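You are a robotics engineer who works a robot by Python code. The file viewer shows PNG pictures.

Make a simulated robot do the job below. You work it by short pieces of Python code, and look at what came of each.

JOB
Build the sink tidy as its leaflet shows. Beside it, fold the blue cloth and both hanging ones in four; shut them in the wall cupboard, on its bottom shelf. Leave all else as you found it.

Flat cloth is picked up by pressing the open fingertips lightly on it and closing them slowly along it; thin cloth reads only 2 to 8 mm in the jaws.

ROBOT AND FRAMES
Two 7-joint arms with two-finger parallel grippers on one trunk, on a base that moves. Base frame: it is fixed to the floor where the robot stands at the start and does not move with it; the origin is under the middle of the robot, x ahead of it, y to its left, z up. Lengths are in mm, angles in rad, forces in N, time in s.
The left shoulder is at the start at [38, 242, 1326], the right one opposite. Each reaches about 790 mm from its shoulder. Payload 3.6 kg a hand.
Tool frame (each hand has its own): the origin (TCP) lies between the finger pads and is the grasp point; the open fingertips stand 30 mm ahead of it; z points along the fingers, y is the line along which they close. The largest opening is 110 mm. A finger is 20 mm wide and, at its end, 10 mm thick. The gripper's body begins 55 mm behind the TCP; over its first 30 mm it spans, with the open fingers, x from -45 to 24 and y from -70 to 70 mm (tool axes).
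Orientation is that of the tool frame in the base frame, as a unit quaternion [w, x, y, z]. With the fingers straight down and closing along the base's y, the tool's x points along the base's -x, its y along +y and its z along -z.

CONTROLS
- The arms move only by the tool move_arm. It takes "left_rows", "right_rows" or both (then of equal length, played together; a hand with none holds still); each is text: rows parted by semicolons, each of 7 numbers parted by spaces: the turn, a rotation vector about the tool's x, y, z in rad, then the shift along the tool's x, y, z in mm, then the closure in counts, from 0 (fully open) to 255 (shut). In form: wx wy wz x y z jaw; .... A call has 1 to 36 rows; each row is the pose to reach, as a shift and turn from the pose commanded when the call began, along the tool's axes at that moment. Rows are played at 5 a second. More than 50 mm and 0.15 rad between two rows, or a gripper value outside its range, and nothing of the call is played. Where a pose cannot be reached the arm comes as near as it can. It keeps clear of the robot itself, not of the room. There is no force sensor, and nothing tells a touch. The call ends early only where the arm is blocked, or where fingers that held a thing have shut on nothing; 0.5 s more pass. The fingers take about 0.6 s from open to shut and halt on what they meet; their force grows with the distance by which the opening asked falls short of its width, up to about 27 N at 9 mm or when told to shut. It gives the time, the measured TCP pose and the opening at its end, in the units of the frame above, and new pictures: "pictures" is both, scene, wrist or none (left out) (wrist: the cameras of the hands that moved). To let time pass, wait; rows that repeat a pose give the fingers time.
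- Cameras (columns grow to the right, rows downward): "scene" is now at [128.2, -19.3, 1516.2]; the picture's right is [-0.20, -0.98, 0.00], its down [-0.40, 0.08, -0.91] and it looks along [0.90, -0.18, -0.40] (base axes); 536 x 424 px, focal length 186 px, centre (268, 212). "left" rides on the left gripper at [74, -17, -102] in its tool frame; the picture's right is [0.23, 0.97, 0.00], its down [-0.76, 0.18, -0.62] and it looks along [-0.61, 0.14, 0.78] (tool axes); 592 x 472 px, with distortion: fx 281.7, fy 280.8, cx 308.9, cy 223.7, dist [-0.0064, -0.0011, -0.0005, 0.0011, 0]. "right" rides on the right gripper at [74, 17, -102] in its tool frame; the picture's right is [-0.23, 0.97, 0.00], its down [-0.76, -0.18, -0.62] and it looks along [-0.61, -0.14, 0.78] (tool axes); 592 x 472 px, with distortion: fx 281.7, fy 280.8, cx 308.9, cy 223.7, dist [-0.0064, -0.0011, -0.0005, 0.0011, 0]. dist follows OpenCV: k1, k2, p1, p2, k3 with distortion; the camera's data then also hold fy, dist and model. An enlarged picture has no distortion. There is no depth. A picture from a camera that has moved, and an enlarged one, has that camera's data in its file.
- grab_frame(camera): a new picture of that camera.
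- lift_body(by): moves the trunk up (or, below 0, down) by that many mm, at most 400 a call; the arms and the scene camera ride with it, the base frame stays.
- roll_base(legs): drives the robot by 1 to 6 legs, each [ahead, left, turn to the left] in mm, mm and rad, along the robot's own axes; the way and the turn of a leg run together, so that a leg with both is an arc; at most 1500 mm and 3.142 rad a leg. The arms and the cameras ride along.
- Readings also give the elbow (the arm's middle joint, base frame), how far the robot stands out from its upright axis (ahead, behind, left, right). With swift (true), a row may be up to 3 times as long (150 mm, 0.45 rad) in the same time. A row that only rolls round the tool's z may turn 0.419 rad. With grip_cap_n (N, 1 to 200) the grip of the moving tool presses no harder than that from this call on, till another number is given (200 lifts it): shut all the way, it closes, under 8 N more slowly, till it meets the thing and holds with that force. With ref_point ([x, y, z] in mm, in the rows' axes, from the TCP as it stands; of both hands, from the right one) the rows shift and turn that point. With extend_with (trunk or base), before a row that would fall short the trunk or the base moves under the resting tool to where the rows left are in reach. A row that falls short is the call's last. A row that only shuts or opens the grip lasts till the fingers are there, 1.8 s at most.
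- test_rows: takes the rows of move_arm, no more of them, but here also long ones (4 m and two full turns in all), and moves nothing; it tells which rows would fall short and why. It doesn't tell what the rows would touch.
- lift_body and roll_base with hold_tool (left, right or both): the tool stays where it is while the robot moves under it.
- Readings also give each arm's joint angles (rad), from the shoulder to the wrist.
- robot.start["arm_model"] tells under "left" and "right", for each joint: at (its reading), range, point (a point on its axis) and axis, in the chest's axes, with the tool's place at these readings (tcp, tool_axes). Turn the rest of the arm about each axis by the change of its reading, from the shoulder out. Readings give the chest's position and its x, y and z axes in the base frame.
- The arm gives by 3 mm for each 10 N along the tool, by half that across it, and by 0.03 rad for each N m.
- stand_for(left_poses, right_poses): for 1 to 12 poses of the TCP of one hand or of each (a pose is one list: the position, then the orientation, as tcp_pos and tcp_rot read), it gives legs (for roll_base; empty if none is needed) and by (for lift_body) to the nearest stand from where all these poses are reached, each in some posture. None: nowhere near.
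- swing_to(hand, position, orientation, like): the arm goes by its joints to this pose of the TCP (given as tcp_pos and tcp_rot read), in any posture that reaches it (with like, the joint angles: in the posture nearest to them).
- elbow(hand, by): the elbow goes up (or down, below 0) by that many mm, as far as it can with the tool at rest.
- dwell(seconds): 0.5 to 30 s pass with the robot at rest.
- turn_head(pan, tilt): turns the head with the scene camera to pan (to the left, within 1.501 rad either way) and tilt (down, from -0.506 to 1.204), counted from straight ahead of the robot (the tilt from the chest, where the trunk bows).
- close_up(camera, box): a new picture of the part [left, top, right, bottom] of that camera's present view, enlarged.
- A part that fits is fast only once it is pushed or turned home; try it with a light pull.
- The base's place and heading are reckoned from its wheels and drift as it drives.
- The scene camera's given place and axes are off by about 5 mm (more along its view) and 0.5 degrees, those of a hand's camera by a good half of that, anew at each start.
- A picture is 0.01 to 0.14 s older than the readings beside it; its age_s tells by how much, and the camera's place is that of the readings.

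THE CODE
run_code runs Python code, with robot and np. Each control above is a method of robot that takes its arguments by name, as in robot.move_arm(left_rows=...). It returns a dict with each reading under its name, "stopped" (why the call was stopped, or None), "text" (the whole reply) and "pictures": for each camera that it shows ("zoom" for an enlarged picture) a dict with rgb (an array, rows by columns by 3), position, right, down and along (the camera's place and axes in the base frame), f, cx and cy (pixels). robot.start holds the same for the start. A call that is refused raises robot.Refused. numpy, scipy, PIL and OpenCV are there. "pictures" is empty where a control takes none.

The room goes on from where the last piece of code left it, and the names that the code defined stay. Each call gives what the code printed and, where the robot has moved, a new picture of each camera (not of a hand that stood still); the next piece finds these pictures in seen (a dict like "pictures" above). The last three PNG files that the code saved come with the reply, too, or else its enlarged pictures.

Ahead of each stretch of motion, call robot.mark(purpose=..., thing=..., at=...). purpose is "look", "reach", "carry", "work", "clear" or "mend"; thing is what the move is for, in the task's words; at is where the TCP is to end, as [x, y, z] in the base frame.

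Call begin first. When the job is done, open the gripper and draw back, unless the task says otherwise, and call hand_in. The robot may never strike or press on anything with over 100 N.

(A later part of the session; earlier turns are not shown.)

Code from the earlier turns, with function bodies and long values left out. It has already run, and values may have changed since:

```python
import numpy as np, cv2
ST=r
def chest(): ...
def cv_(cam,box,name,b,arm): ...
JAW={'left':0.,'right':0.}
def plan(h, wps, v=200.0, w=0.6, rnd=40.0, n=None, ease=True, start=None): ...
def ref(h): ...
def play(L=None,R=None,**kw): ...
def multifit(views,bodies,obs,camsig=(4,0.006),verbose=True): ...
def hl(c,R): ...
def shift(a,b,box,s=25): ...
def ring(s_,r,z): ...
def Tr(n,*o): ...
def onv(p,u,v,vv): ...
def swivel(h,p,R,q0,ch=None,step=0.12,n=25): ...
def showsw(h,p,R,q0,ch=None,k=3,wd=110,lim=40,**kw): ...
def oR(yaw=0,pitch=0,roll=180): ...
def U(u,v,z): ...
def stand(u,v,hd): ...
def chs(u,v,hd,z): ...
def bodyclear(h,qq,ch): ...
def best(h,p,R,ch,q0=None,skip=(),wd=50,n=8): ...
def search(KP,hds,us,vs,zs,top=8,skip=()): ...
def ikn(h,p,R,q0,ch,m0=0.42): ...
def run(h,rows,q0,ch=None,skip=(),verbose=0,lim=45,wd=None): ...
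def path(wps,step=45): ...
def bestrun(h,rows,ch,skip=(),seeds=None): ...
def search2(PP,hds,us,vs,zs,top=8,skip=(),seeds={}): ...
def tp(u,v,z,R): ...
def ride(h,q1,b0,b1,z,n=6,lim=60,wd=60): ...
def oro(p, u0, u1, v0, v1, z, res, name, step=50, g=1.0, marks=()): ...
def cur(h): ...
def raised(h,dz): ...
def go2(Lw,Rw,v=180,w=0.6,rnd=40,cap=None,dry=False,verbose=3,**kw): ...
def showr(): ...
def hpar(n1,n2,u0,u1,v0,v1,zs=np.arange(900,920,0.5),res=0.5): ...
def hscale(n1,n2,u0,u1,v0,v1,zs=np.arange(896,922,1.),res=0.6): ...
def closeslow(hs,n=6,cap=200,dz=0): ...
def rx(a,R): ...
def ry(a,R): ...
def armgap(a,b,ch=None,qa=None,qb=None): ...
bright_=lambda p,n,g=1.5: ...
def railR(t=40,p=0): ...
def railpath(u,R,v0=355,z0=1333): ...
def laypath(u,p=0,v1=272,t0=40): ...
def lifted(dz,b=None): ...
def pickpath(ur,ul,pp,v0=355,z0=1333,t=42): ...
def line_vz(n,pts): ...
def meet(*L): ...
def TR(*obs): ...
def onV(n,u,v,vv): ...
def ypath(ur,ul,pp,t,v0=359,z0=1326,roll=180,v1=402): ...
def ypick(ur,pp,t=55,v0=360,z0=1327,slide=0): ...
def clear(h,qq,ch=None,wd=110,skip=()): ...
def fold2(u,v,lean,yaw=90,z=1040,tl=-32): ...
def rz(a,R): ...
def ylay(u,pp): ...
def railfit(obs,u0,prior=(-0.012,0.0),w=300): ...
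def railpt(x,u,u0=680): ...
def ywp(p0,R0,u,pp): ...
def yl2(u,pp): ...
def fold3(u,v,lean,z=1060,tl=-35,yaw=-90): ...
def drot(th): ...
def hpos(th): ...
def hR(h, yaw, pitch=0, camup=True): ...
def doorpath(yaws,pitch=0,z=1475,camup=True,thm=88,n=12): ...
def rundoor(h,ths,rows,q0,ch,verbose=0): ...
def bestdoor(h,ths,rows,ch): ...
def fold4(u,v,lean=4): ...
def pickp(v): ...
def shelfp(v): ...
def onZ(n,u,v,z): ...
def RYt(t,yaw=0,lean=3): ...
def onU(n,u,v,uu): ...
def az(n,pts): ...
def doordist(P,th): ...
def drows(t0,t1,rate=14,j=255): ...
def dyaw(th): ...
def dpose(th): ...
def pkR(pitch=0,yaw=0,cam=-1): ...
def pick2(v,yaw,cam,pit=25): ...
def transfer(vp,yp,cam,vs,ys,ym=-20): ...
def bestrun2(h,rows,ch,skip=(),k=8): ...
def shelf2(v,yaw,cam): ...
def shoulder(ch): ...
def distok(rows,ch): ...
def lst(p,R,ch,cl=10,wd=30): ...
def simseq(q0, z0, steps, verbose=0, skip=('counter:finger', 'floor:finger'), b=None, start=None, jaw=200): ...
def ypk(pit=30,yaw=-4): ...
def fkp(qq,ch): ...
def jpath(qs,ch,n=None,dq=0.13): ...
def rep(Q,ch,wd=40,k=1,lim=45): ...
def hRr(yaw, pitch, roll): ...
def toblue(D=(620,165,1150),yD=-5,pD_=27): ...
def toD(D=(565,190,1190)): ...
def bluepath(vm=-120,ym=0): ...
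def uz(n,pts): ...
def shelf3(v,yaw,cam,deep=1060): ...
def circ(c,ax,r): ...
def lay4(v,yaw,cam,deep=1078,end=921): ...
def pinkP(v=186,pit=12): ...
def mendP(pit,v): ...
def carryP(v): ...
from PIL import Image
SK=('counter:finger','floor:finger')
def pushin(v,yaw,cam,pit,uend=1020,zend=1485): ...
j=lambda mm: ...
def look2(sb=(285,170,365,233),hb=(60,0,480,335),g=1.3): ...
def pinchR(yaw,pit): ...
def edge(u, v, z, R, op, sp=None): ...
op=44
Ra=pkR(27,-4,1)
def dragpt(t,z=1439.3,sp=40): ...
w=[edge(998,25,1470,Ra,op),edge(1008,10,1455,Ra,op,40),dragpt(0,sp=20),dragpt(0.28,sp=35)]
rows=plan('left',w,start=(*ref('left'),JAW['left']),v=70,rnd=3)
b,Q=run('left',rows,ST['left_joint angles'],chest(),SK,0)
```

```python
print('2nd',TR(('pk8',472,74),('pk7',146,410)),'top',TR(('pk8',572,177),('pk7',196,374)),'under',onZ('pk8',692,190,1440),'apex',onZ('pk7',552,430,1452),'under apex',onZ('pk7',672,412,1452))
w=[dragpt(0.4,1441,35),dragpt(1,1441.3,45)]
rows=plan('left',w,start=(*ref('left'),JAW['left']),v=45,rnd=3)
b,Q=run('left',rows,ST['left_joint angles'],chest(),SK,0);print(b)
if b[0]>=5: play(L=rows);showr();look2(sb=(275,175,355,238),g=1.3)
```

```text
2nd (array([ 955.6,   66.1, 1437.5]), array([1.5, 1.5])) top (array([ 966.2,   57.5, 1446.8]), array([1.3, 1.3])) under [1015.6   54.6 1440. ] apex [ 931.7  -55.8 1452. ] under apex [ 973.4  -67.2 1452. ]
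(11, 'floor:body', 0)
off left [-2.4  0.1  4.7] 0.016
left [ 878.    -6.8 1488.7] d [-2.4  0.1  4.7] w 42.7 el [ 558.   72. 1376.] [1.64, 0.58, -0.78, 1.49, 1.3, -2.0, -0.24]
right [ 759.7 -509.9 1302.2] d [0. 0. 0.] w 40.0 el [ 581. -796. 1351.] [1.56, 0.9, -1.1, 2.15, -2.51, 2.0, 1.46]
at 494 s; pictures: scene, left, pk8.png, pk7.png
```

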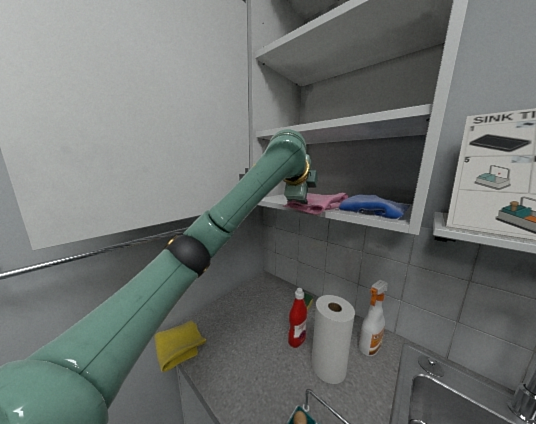

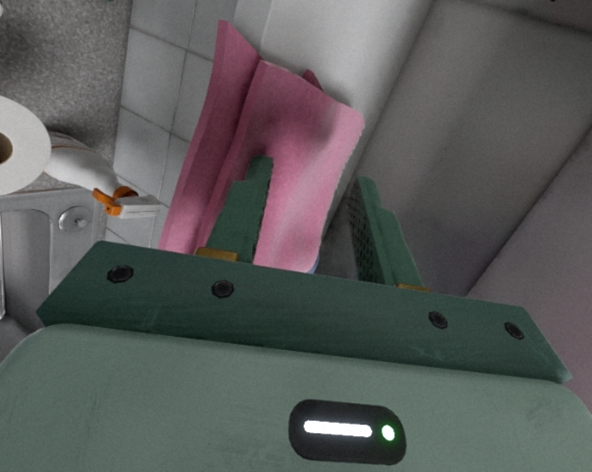

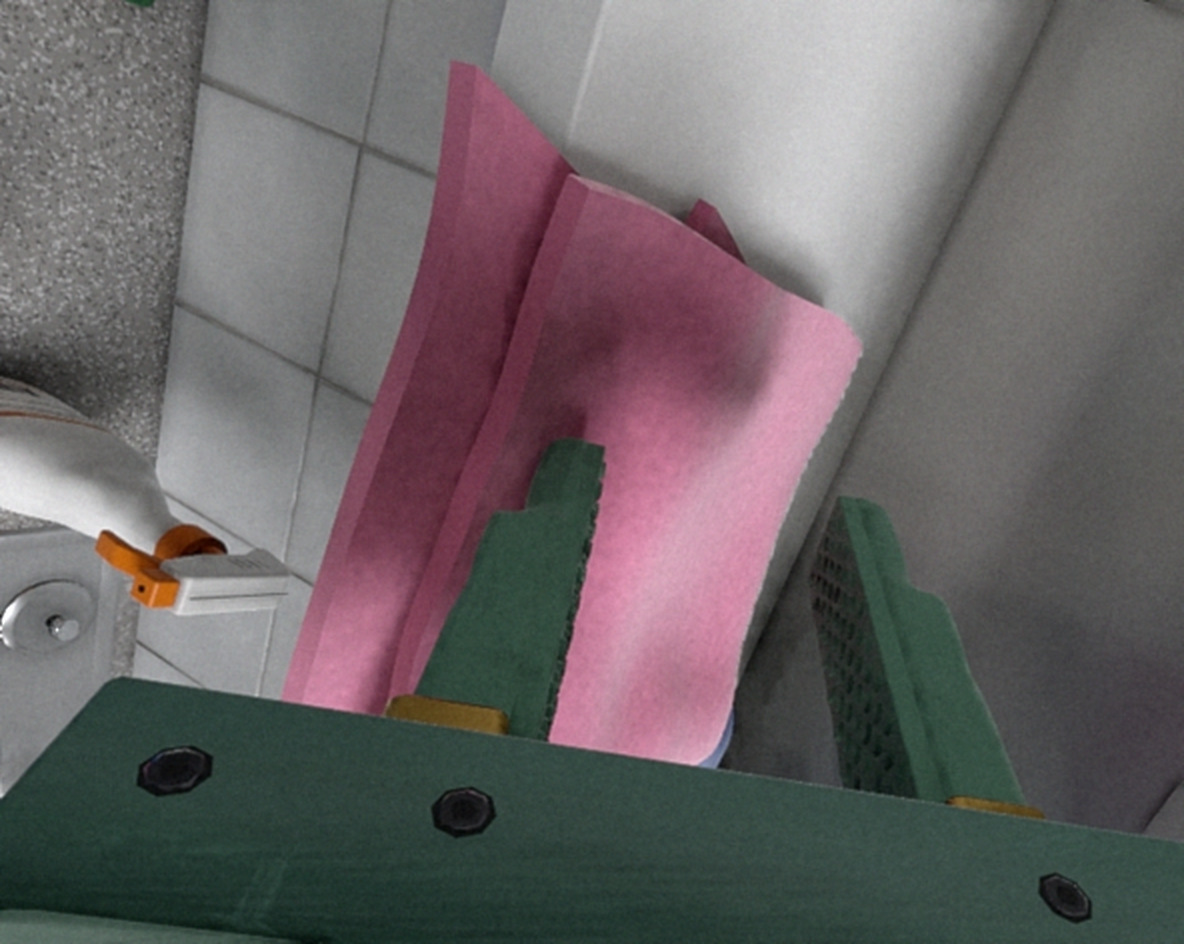

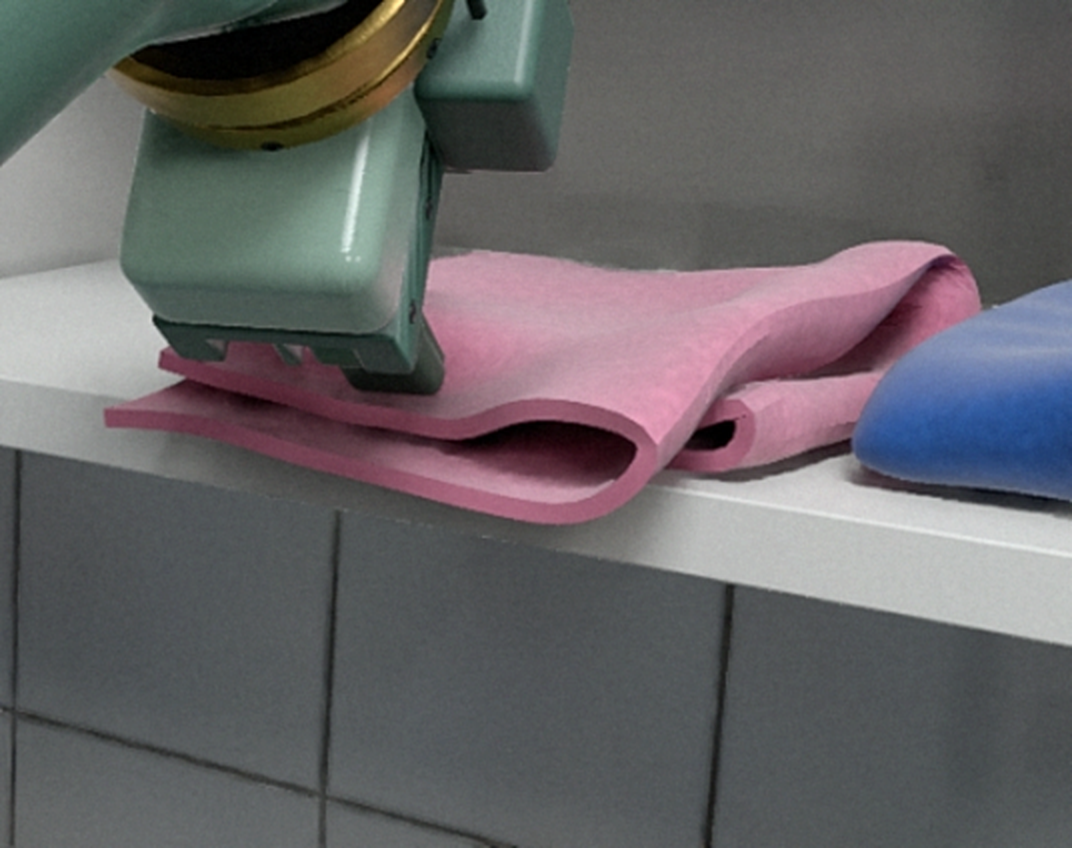

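```python
print('2nd',TR(('pk8',456,62),('pk7',106,418)),'top',TR(('pk8',572,177),('pk7',160,360)))
print('under',[onZ('pk8',698,200,z) for z in(1436,1442,1448)])
print('apex',[onZ('pk7',648,445,z) for z in (1440,1445,1450)],'under apex',onZ('pk7',745,408,1451),'under bottom',onZ('pk7',715,471,1435.5))
print('spine R',TR(('pk7',900,241),('pk8',725,735)),'spine L',TR(('pk7',480,252),('pk8',860,345)))
print('2nd edge',[onZ('pk8',*x,1434) for x in((430,230),(365,420),(330,540),(284,695))])
print('top edge',[onZ('pk8',*x,1443) for x in((530,290),(480,440),(420,590),(393,700))])
print('shelf edge',onZ('pk8',600,20,1435.5),onZ('pk8',572,130,1435.5),onZ('pk7',800,506,1435.5))
```

```text
2nd (array([ 856.5,   50.9, 1435.2]), array([1.2, 1.2])) top (array([ 868.5,   44.4, 1447.8]), array([1.1, 1.1]))
under [array([ 927.5,   53.9, 1436. ]), array([ 915.9,   52.7, 1442. ]), array([ 904.3,   51.5, 1448. ])]
apex [array([ 896.4,  -63.6, 1440. ]), array([ 874.5,  -72.9, 1445. ]), array([ 852.5,  -82.3, 1450. ])] under apex [ 895.8  -84.  1451. ] under bottom [ 901.4  -76.6 1435.5]
spine R (array([ 984.9,  -82.2, 1475.9]), array([0.8, 0.8])) spine L (array([1018.3,   41.2, 1457.9]), array([0.7, 0.7]))
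2nd edge [array([ 858.1,   31.6, 1434. ]), array([ 853.3,    4. , 1434. ]), array([ 851.1,  -15.2, 1434. ]), array([ 847.9,  -42.6, 1434. ])]
top edge [array([ 871. ,   28.6, 1443. ]), array([ 868.3,    4.6, 1443. ]), array([ 862.8,  -21.7, 1443. ]), array([ 862.9,  -43.8, 1443. ])]
shelf edge [ 881.1   66.9 1435.5] [ 881.3   52.1 1435.5] [ 882.8 -102.  1435.5]
at 494 s; pictures: none, as the robot has not moved
```

```python
def pad(u,v,z,R,op,sp=None):
    # pose with the lower pad's tip edge at (u,v,z)
    y=R.apply([0,1,0]);s=-1 if y[2]>0 else 1
    p=U(u,v,z)-R.apply([0,s*(op/2),30]);return (p,R,op) if sp is None else (p,R,op,sp)
R12=pkR(12,-3,1)
w=[edge(884,-5,1456,pkR(27,13,1),44,60),pad(835,-12,1462,pkR(18,4,1),44,70),pad(830,-14,1424,R12,44,70),pad(877,-16,1420,R12,44,50)]
rows=plan('left',w,start=(*ref('left'),JAW['left']),v=70,rnd=12)
b,Q=run('left',rows,ST['left_joint angles'],chest(),SK,3);print(b)
if b[0]>=10:
    robot.mark(purpose='mend',thing='pink cloth',at=[float(x) for x in w[-1][0]])
    play(L=rows);showr();look2(sb=(275,175,355,238),g=1.3)
```

```text
l 0 [ 879.   -7. 1486.] el [ 557.   72. 1375.] [1.63, 0.58, -0.78, 1.49, 1.3, -1.99, -0.26] {}
l 3 [ 852.  -10. 1496.] el [ 539.   97. 1361.] [1.58, 0.68, -0.73, 1.67, 1.31, -1.92, -0.3] {'door': (40, 'upper')}
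l 6 [ 815.  -13. 1489.] el [ 508.  128. 1337.] [1.46, 0.81, -0.65, 1.9, 1.31, -1.79, -0.34] {'door': (35, 'upper')}
l 9 [ 808.  -13. 1455.] el [ 474.  150. 1298.] [1.24, 0.92, -0.55, 2.03, 1.19, -1.48, -0.49] {'door': (44, 'fore')}
l 12 [ 834.  -14. 1449.] el [ 488.  138. 1294.] [1.24, 0.86, -0.58, 1.94, 1.13, -1.43, -0.55] {}
l 15 [ 852.  -15. 1448.] el [ 499.  129. 1293.] [1.26, 0.82, -0.59, 1.87, 1.1, -1.4, -0.59] {}
(34, 'door:upper', 5)
off left [-1.9  0.9  2.4] 0.006
left [ 850.3  -14.  1450.2] d [-1.9  0.9  2.4] w 44.0 el [ 499.  131. 1295.] [1.26, 0.82, -0.6, 1.88, 1.1, -1.41, -0.58]
right [ 759.7 -509.5 1302.3] d [0. 0. 0.] w 40.0 el [ 581. -796. 1351.] [1.56, 0.9, -1.1, 2.15, -2.51, 2.01, 1.46]
at 497 s; pictures: scene, left, pk8.png, pk7.png
```

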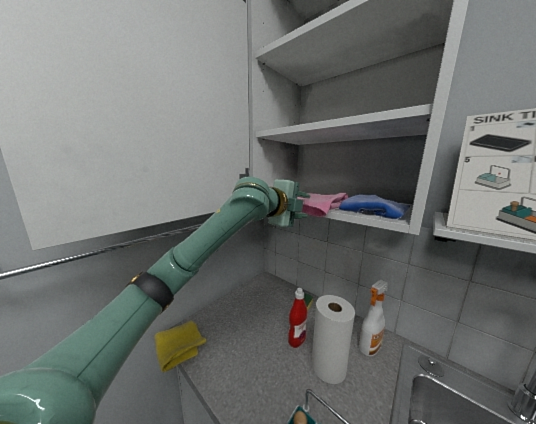

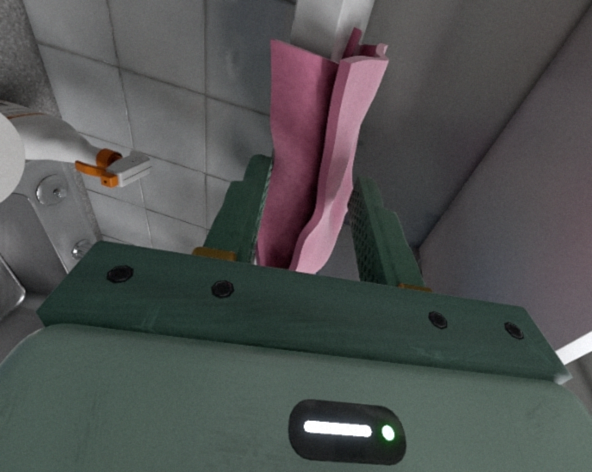

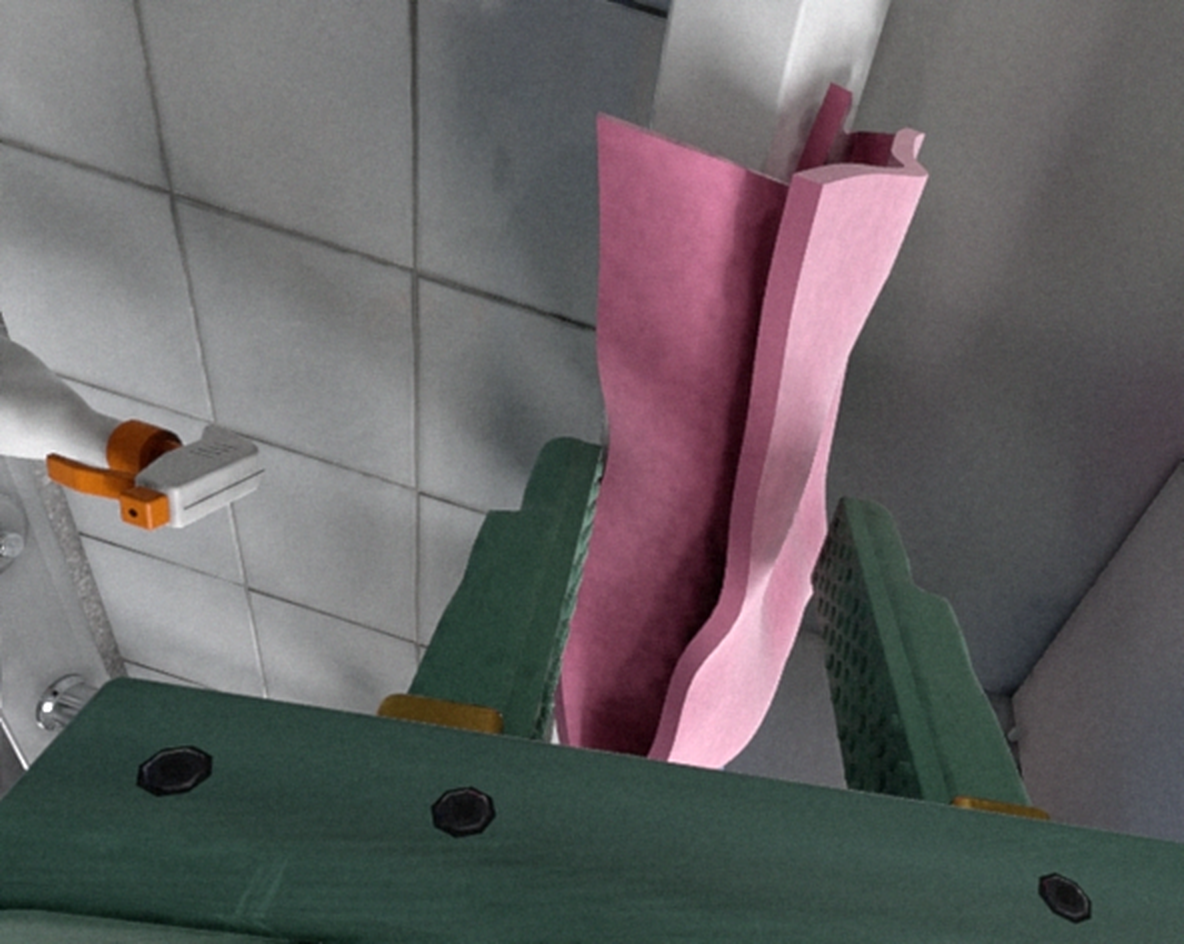

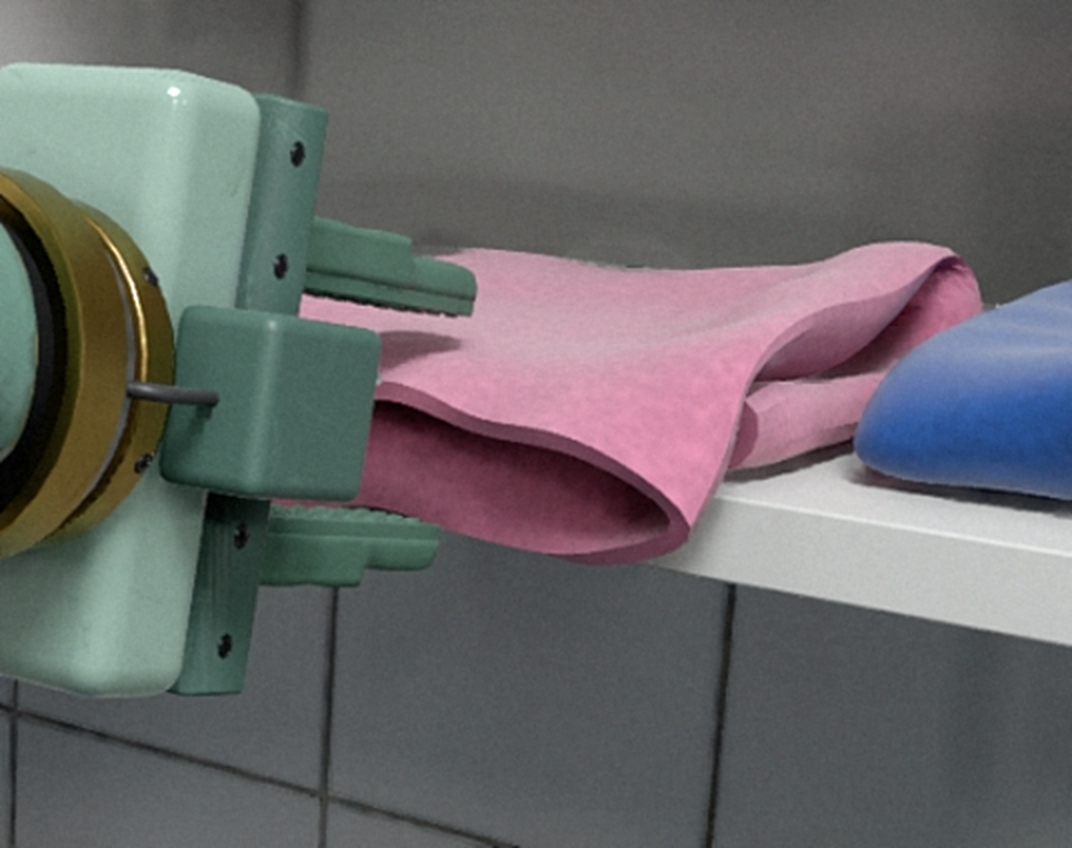

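```python
p=cv_('left',(200,90,380,280),'m1',10,None);Image.fromarray(np.clip(p['rgb']*1.6,0,255).astype(np.uint8)).resize((p['rgb'].shape[1]*2,p['rgb'].shape[0]*2),Image.LANCZOS).save('m1.png')
p=cv_('scene',(290,195,332,228),'m2',10,None);Image.fromarray(np.clip(p['rgb']*1.3,0,255).astype(np.uint8)).resize((1072,848),Image.LANCZOS).save('m2.png')
print('2nd corner',[onV('pk8',598,114,v) for v in(44,48,52)],'top corner',[onV('pk8',805,178,v) for v in(42,46)],'under corner',onV('pk8',833,83,53),onZ('pk8',833,83,1435.5))
print('shelf edge',[onZ('pk8',795,40,1435.5),onU('pk8',795,40,881.5),onU('pk8',660,60,881.5)])
```

```text
2nd corner [array([ 881.5,   44. , 1411. ]), array([ 856.4,   48. , 1418.9]), array([ 831.3,   52. , 1426.8])] top corner [array([ 892.7,   42. , 1442. ]), array([ 867.8,   46. , 1443.8])] under corner [ 916.6   53.  1440.7] [ 992.1   47.6 1435.5]
shelf edge [array([ 891.9,   58.3, 1435.5]), array([ 881.5,   58.8, 1436.7]), array([ 881.5,   52.4, 1419. ])]
at 497 s; pictures: m1.png, m2.png
```

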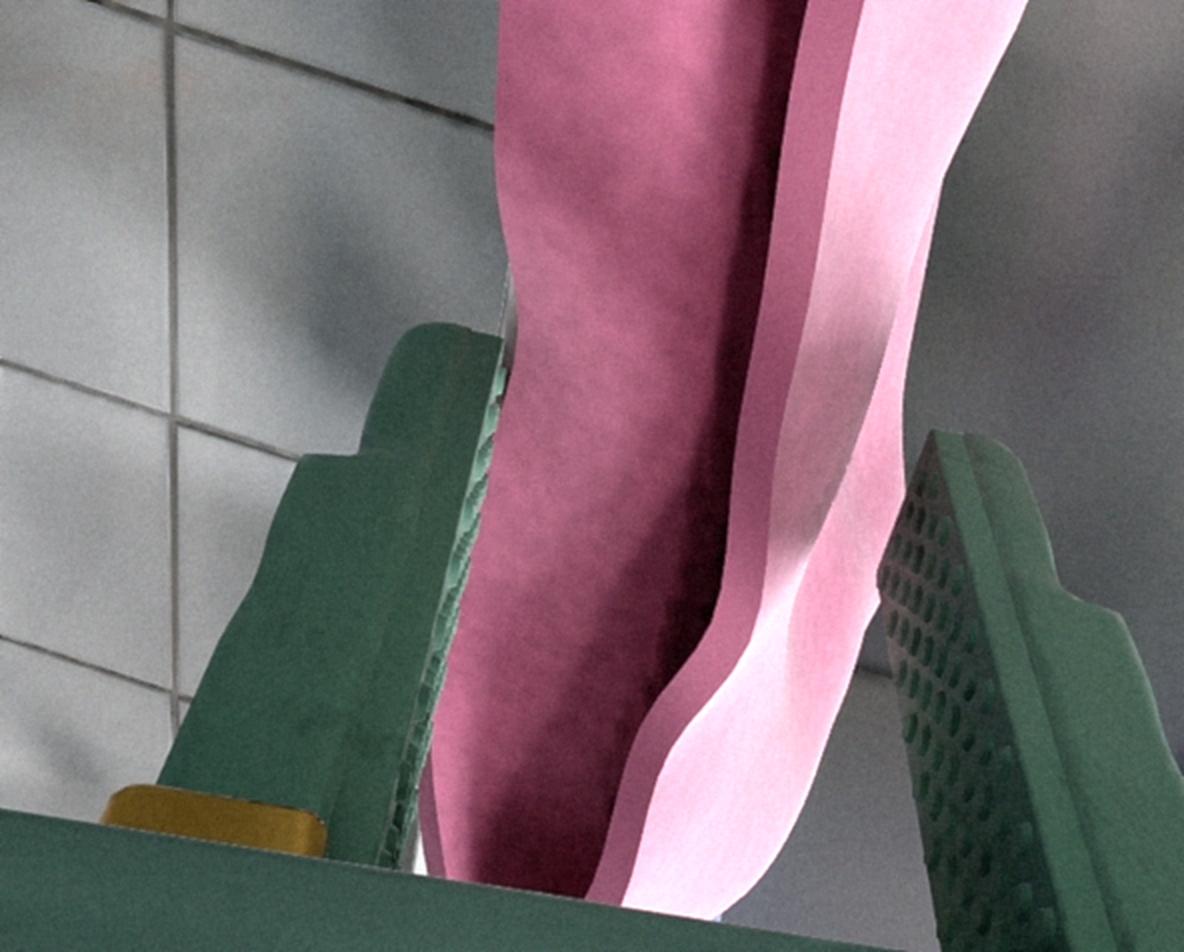

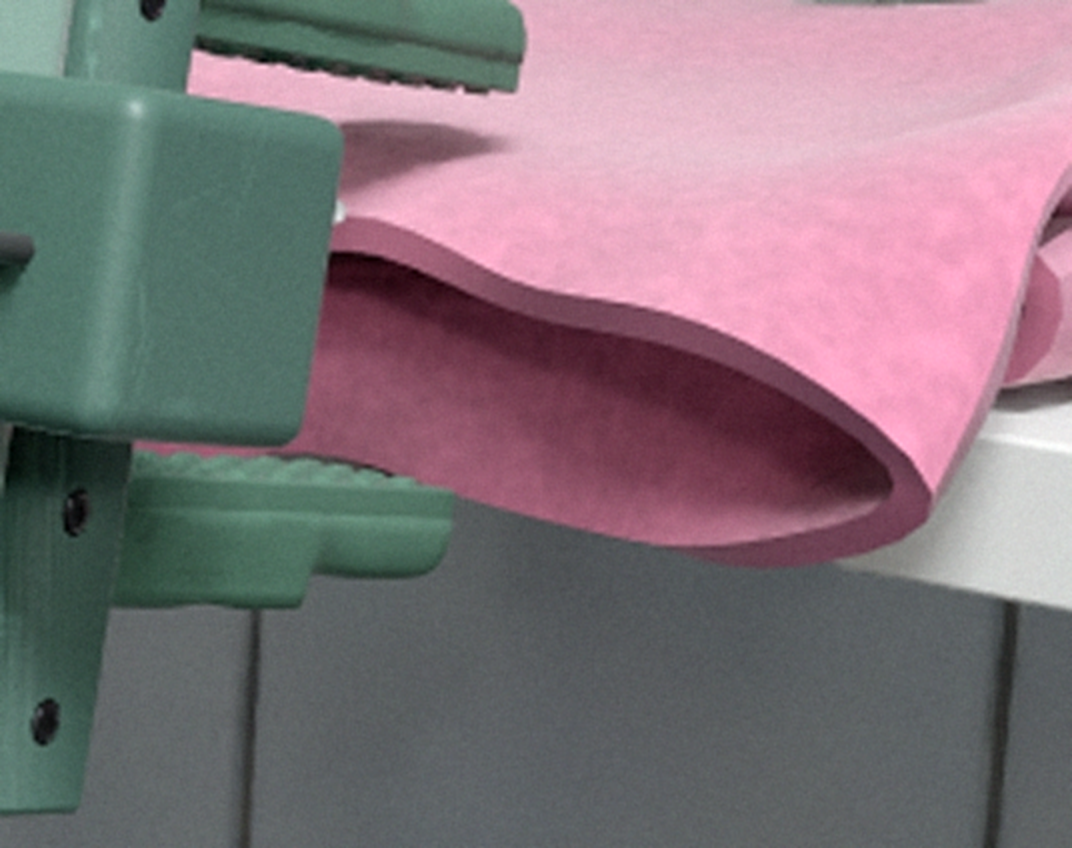

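```python
w=[pad(866,-16,1414,R12,50,50),pad(868,-16,1402,R12,56,50),pad(879,-16,1402,R12,56,50),pad(877,-16,1440,R12,30,45)]
rows=plan('left',w,start=(*ref('left'),JAW['left']),v=50,rnd=4)
b,Q=run('left',rows,ST['left_joint angles'],chest(),SK,0);print(b)
if b[0]>=10:
    play(L=rows);showr();look2(sb=(275,175,355,238),g=1.3)
```

```text
(55, 'door:fore', 6)
left [ 848.9  -15.2 1462.5] d [-2.  -0.4  1.6] w 29.5 el [ 502.  129. 1302.] [1.3, 0.82, -0.6, 1.86, 1.12, -1.44, -0.58]
right [ 760.  -509.6 1302.2] d [0. 0. 0.] w 40.0 el [ 581. -796. 1351.] [1.56, 0.9, -1.1, 2.15, -2.51, 2.0, 1.46]
at 499 s; pictures: scene, left, pk8.png, pk7.png
```

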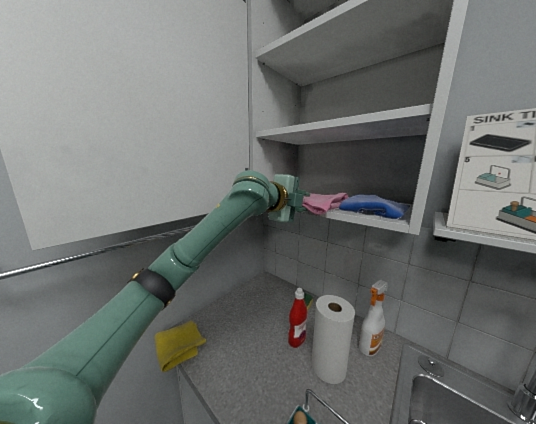

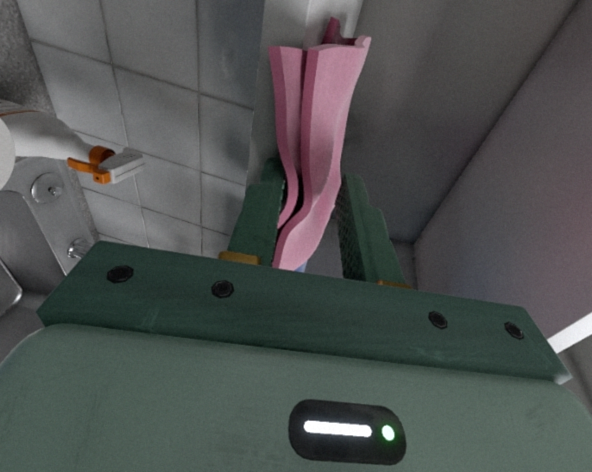

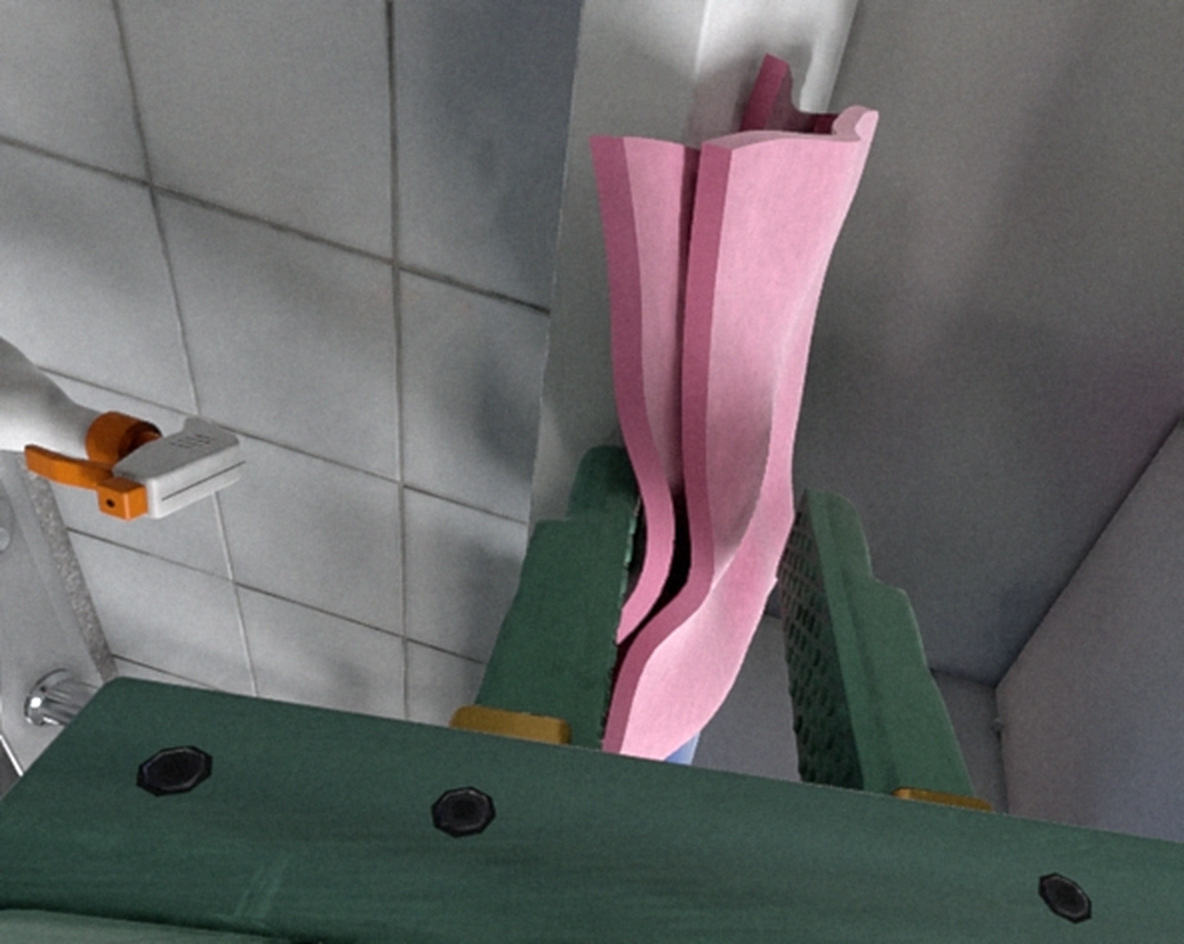

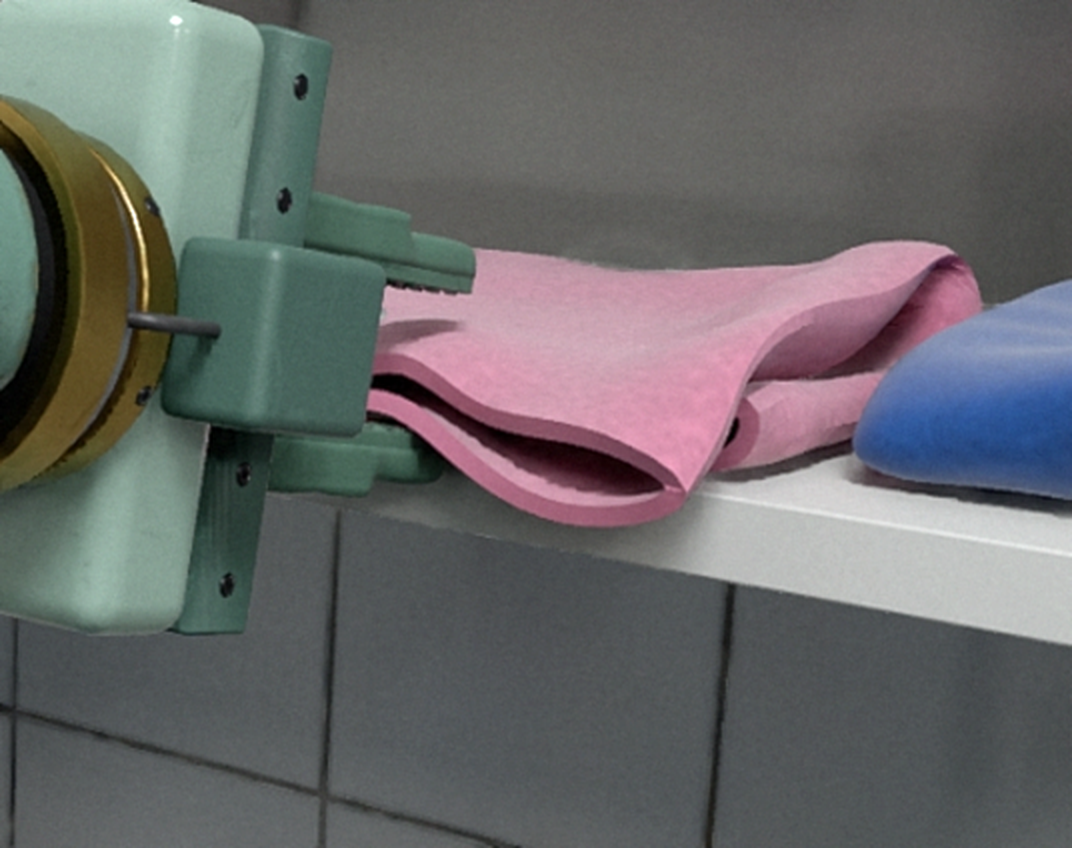

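```python
print('top edge',TR(('pk7',385,363),('pk8',690,605)),'2nd edge',TR(('pk7',385,403),('pk8',650,590)))
print('2nd corner',[onV('pk8',608,137,v) for v in(44,47)],'top corner',[onV('pk8',716,146,v) for v in(42,45)],'under',onV('pk8',775,56,53))
w=[pad(878,-16,1447,R12,24,25),pad(882,-16,1449,R12,12,10),pad(882,-16,1452,R12,0,6)]
rows=plan('left',w,start=(*ref('left'),JAW['left']),v=20,rnd=2);print(len(rows),[round(r[2]) for r in rows])
play(L=rows,grip_cap_n=200);showr();look2(sb=(275,175,355,238),g=1.3)
```

```text
top edge (array([ 857.4,  -20.9, 1457.1]), array([0.5, 0.5])) 2nd edge (array([ 858.1,  -21.1, 1449. ]), array([0.1, 0.1]))
2nd corner [array([ 860.5,   44. , 1431.3]), array([ 843.7,   47. , 1436.3])] top corner [array([ 888.8,   42. , 1440. ]), array([ 869.6,   45. , 1443.4])] under [ 918.3   53.  1442. ]
8 [189, 201, 212, 224, 234, 245, 252, 255]
left [ 851.3  -14.3 1460. ] d [-1.4  0.3  1.8] w 6.4 el [ 502.  129. 1302.] [1.3, 0.81, -0.6, 1.86, 1.12, -1.43, -0.59]
right [ 760.  -509.5 1302.2] d [0. 0. 0.] w 40.0 el [ 581. -796. 1351.] [1.56, 0.9, -1.1, 2.15, -2.51, 2.0, 1.46]
at 511 s; pictures: scene, left, pk8.png, pk7.png
```

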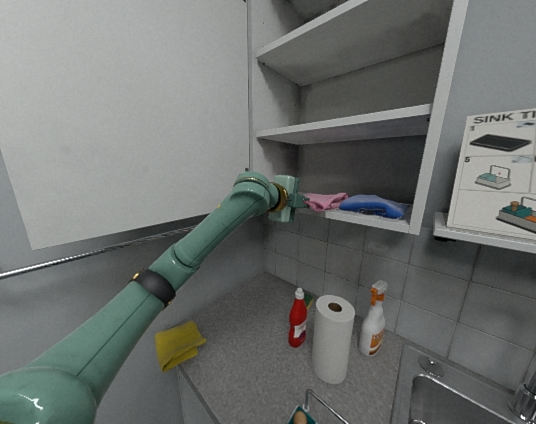

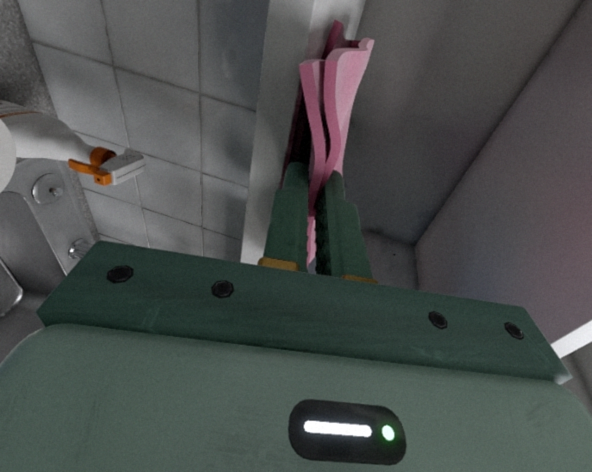

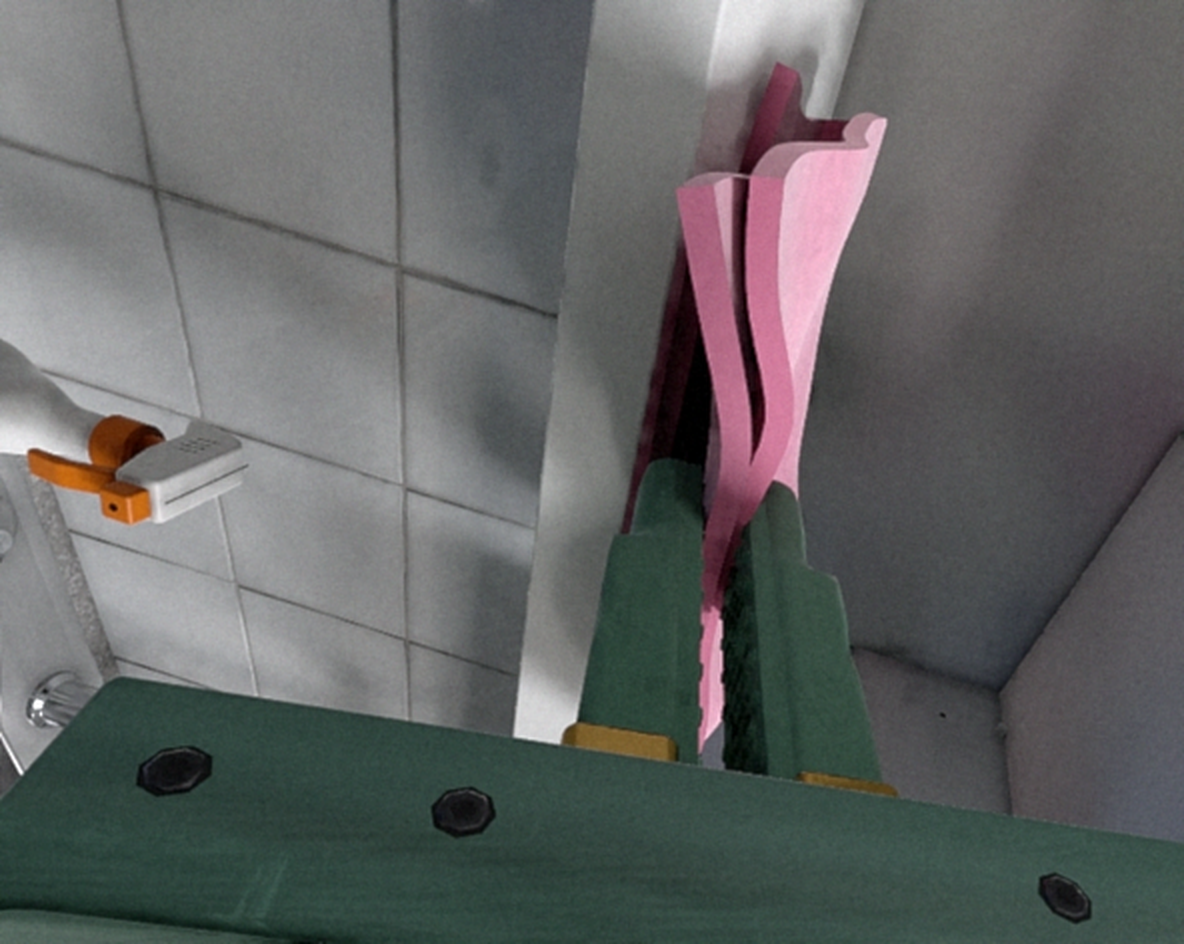

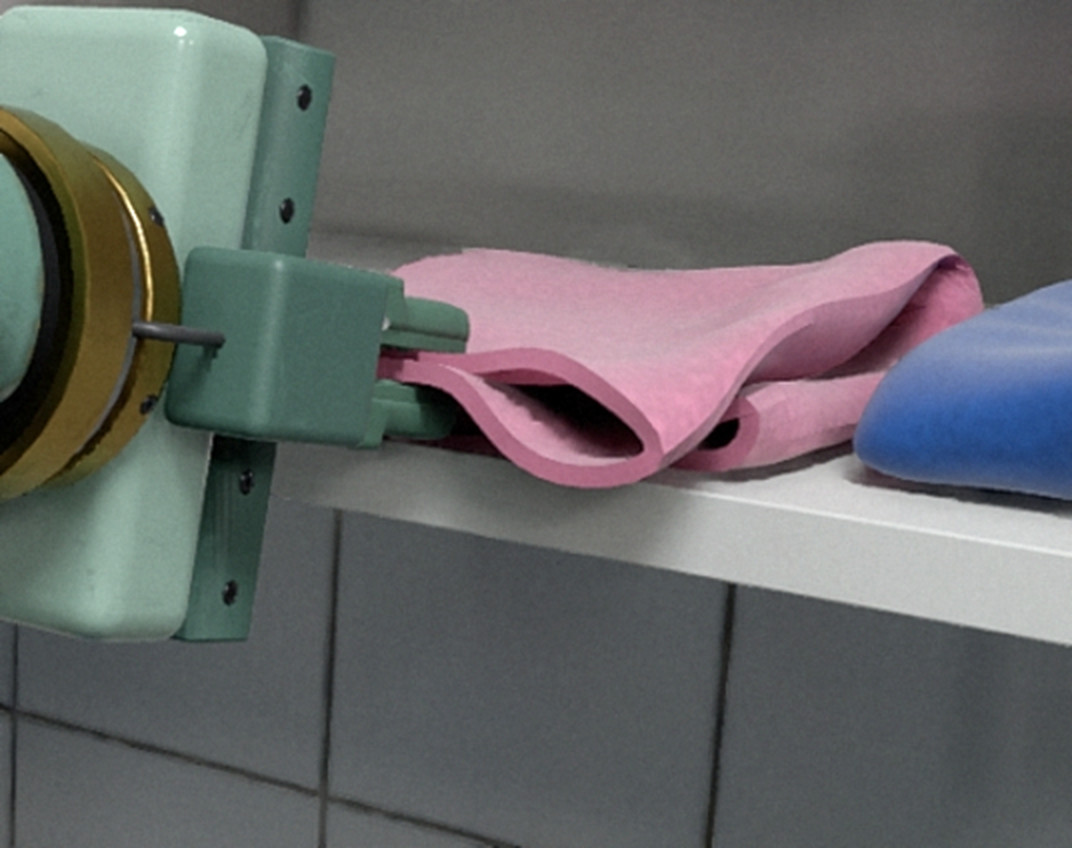

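```python
R15=pkR(15,-4,1)
w=[tp(897,-16,1490,pkR(13,-3,1))+(0,60),tp(940,-19,1532,R15)+(0,60),tp(1000,-22,1545,R15)+(0,60)]
rows=plan('left',w,start=(*ref('left'),JAW['left']),v=60,rnd=20)
b,Q=run('left',rows,ST['left_joint angles'],chest(),SK,0);print(b)
if b[0]>=10:
    robot.mark(purpose='mend',thing='pink cloth',at=[float(x) for x in w[-1][0]])
    play(L=rows);showr();look2(sb=(290,150,380,222),hb=(0,0,420,335),g=1.6)
```

```text
(8, 'ceil:body', 15)
at 511 s; pictures: none, as the robot has not moved
```

```python
w=[tp(897,-16,1490,pkR(13,-3,1))+(0,60),tp(940,-19,1527,R15)+(0,60),tp(1000,-22,1537,R15)+(0,60)]
rows=plan('left',w,start=(*ref('left'),JAW['left']),v=60,rnd=20)
b,Q=run('left',rows,ST['left_joint angles'],chest(),SK,0);print(b)
if b[0]>=10:
    robot.mark(purpose='mend',thing='pink cloth',at=[float(x) for x in w[-1][0]])
    play(L=rows);showr();look2(sb=(290,150,380,222),hb=(0,0,420,335),g=1.6)
```

```text
(16, 'ceil:body', 15)
left [ 969.5  -19.7 1546.6] d [-1.6  0.4  1.8] w 6.4 el [ 578.   32. 1398.] [1.7, 0.42, -0.68, 1.02, 1.13, -1.28, -1.03]
right [ 760.  -509.5 1302.2] d [0. 0. 0.] w 40.0 el [ 581. -796. 1351.] [1.56, 0.9, -1.1, 2.15, -2.51, 2.01, 1.46]
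at 515 s; pictures: scene, left, pk8.png, pk7.png
```

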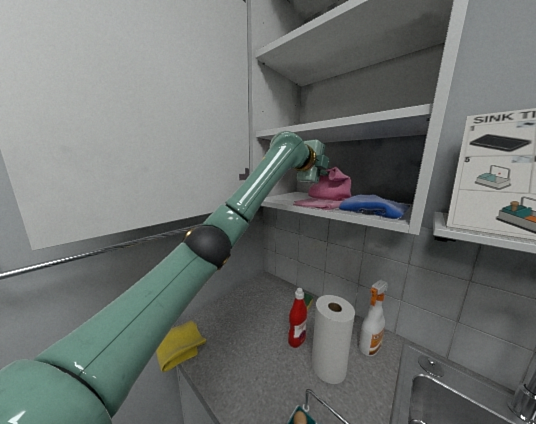

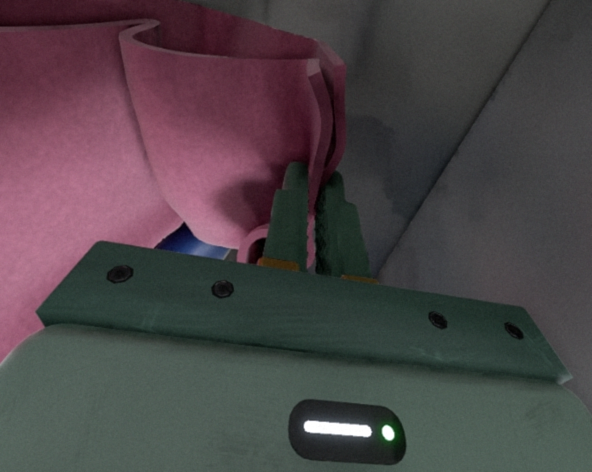

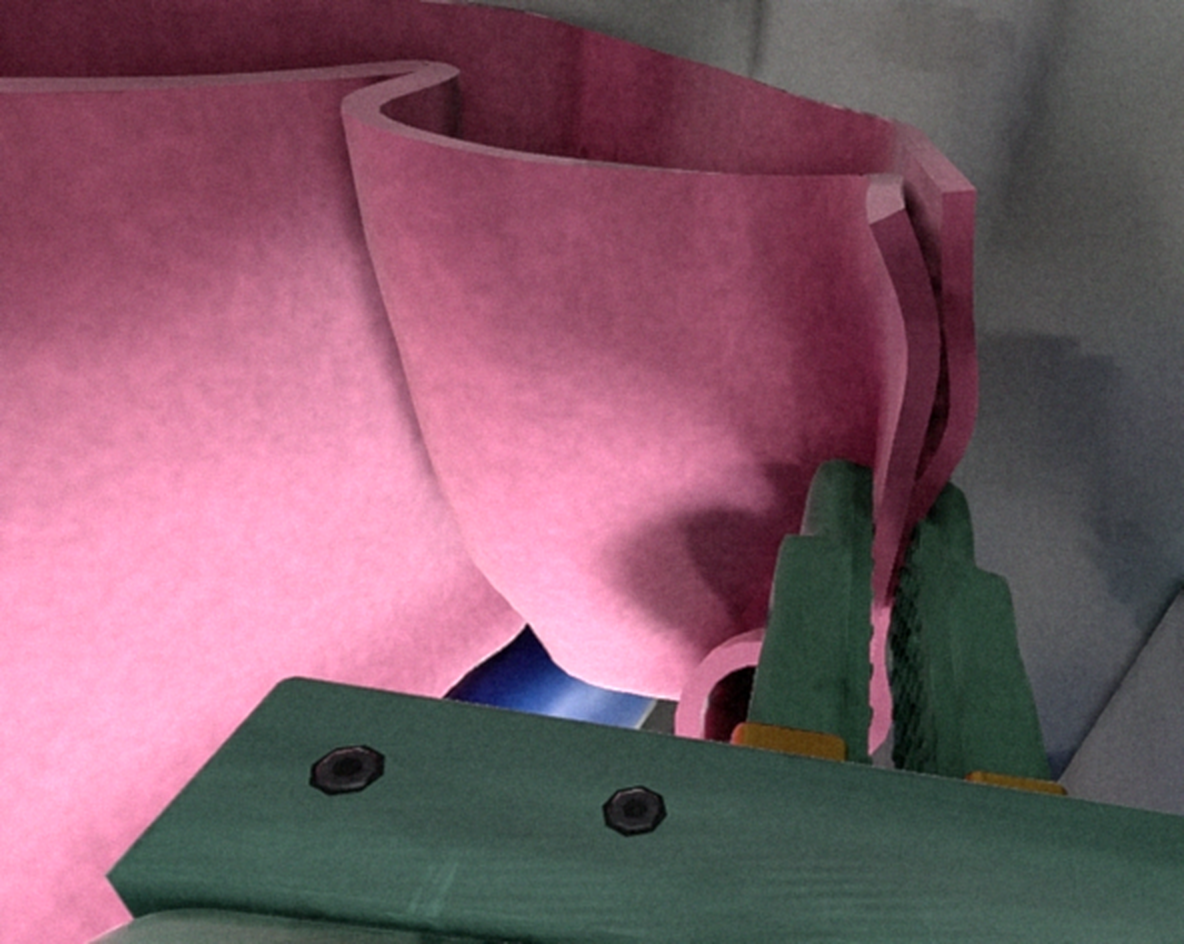

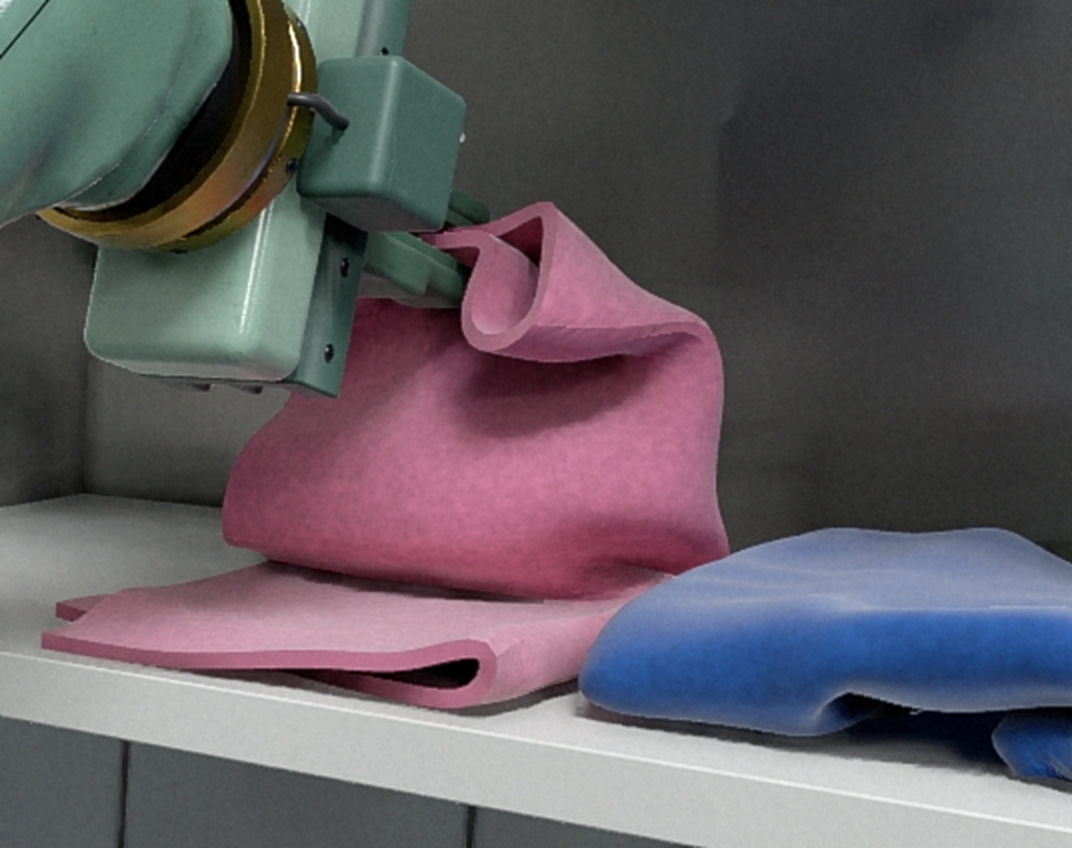

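```python
print('3rd corner',onZ('pk7',43,646,1435.7),'4th corner',onZ('pk7',57,617,1435.5),'under bottom',onZ('pk7',450,708,1435.5),'3rd mid',onZ('pk7',250,668,1438))
print('kink',TR(('pk7',690,568),('pk8',527,625)),'upper kink',TR(('pk7',700,330),('pk8',660,700)))
print('inner Z',TR(('pk7',228,540),('pk8',345,105)),TR(('pk7',272,562),('pk8',450,70)))
print('mouth',TR(('pk7',492,350),('pk8',678,730)))
```

```text
3rd corner [ 894.4   37.  1435.7] 4th corner [ 933.9   57.6 1435.5] under bottom [ 898.5  -75.6 1435.5] 3rd mid [ 896.8  -23.4 1438. ]
kink (array([1005.3,  -93.7, 1455.4]), array([3.5, 3.5])) upper kink (array([ 993.5,  -90.6, 1509.4]), array([13.1, 13.1]))
inner Z (array([ 976.6,   27.8, 1455.7]), array([1.1, 1.1])) (array([1009.5,   28.7, 1445.9]), array([0.1, 0.1]))
mouth (array([ 959.6,  -53.9, 1516.2]), array([0.2, 0.2]))
at 515 s; pictures: none, as the robot has not moved
```

```python
w=[tp(1030,-24,1537,R15)+(0,45),tp(1050,-25,1518,R15)+(0,40)]
rows=plan('left',w,start=(*ref('left'),JAW['left']),v=45,rnd=15)
b,Q=run('left',rows,ST['left_joint angles'],chest(),SK,0);print(b,Q[-1])
if b[0]>=10:
    play(L=rows);showr();look2(sb=(290,150,380,222),hb=(0,0,420,335),g=1.8)
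```

```text
(16, 'ceil:body', 0) [ 1.8  0.3 -0.7  0.6  1.1 -1.  -1.3]
left [1019.   -22.4 1527.7] d [-2.   0.7  1.9] w 6.4 el [ 590.  -11. 1421.] [1.78, 0.28, -0.69, 0.63, 1.09, -1.05, -1.28]
right [ 760.1 -509.5 1302.2] d [0. 0. 0.] w 40.0 el [ 581. -796. 1351.] [1.56, 0.9, -1.1, 2.15, -2.51, 2.0, 1.46]
at 517 s; pictures: scene, left, pk8.png, pk7.png
```

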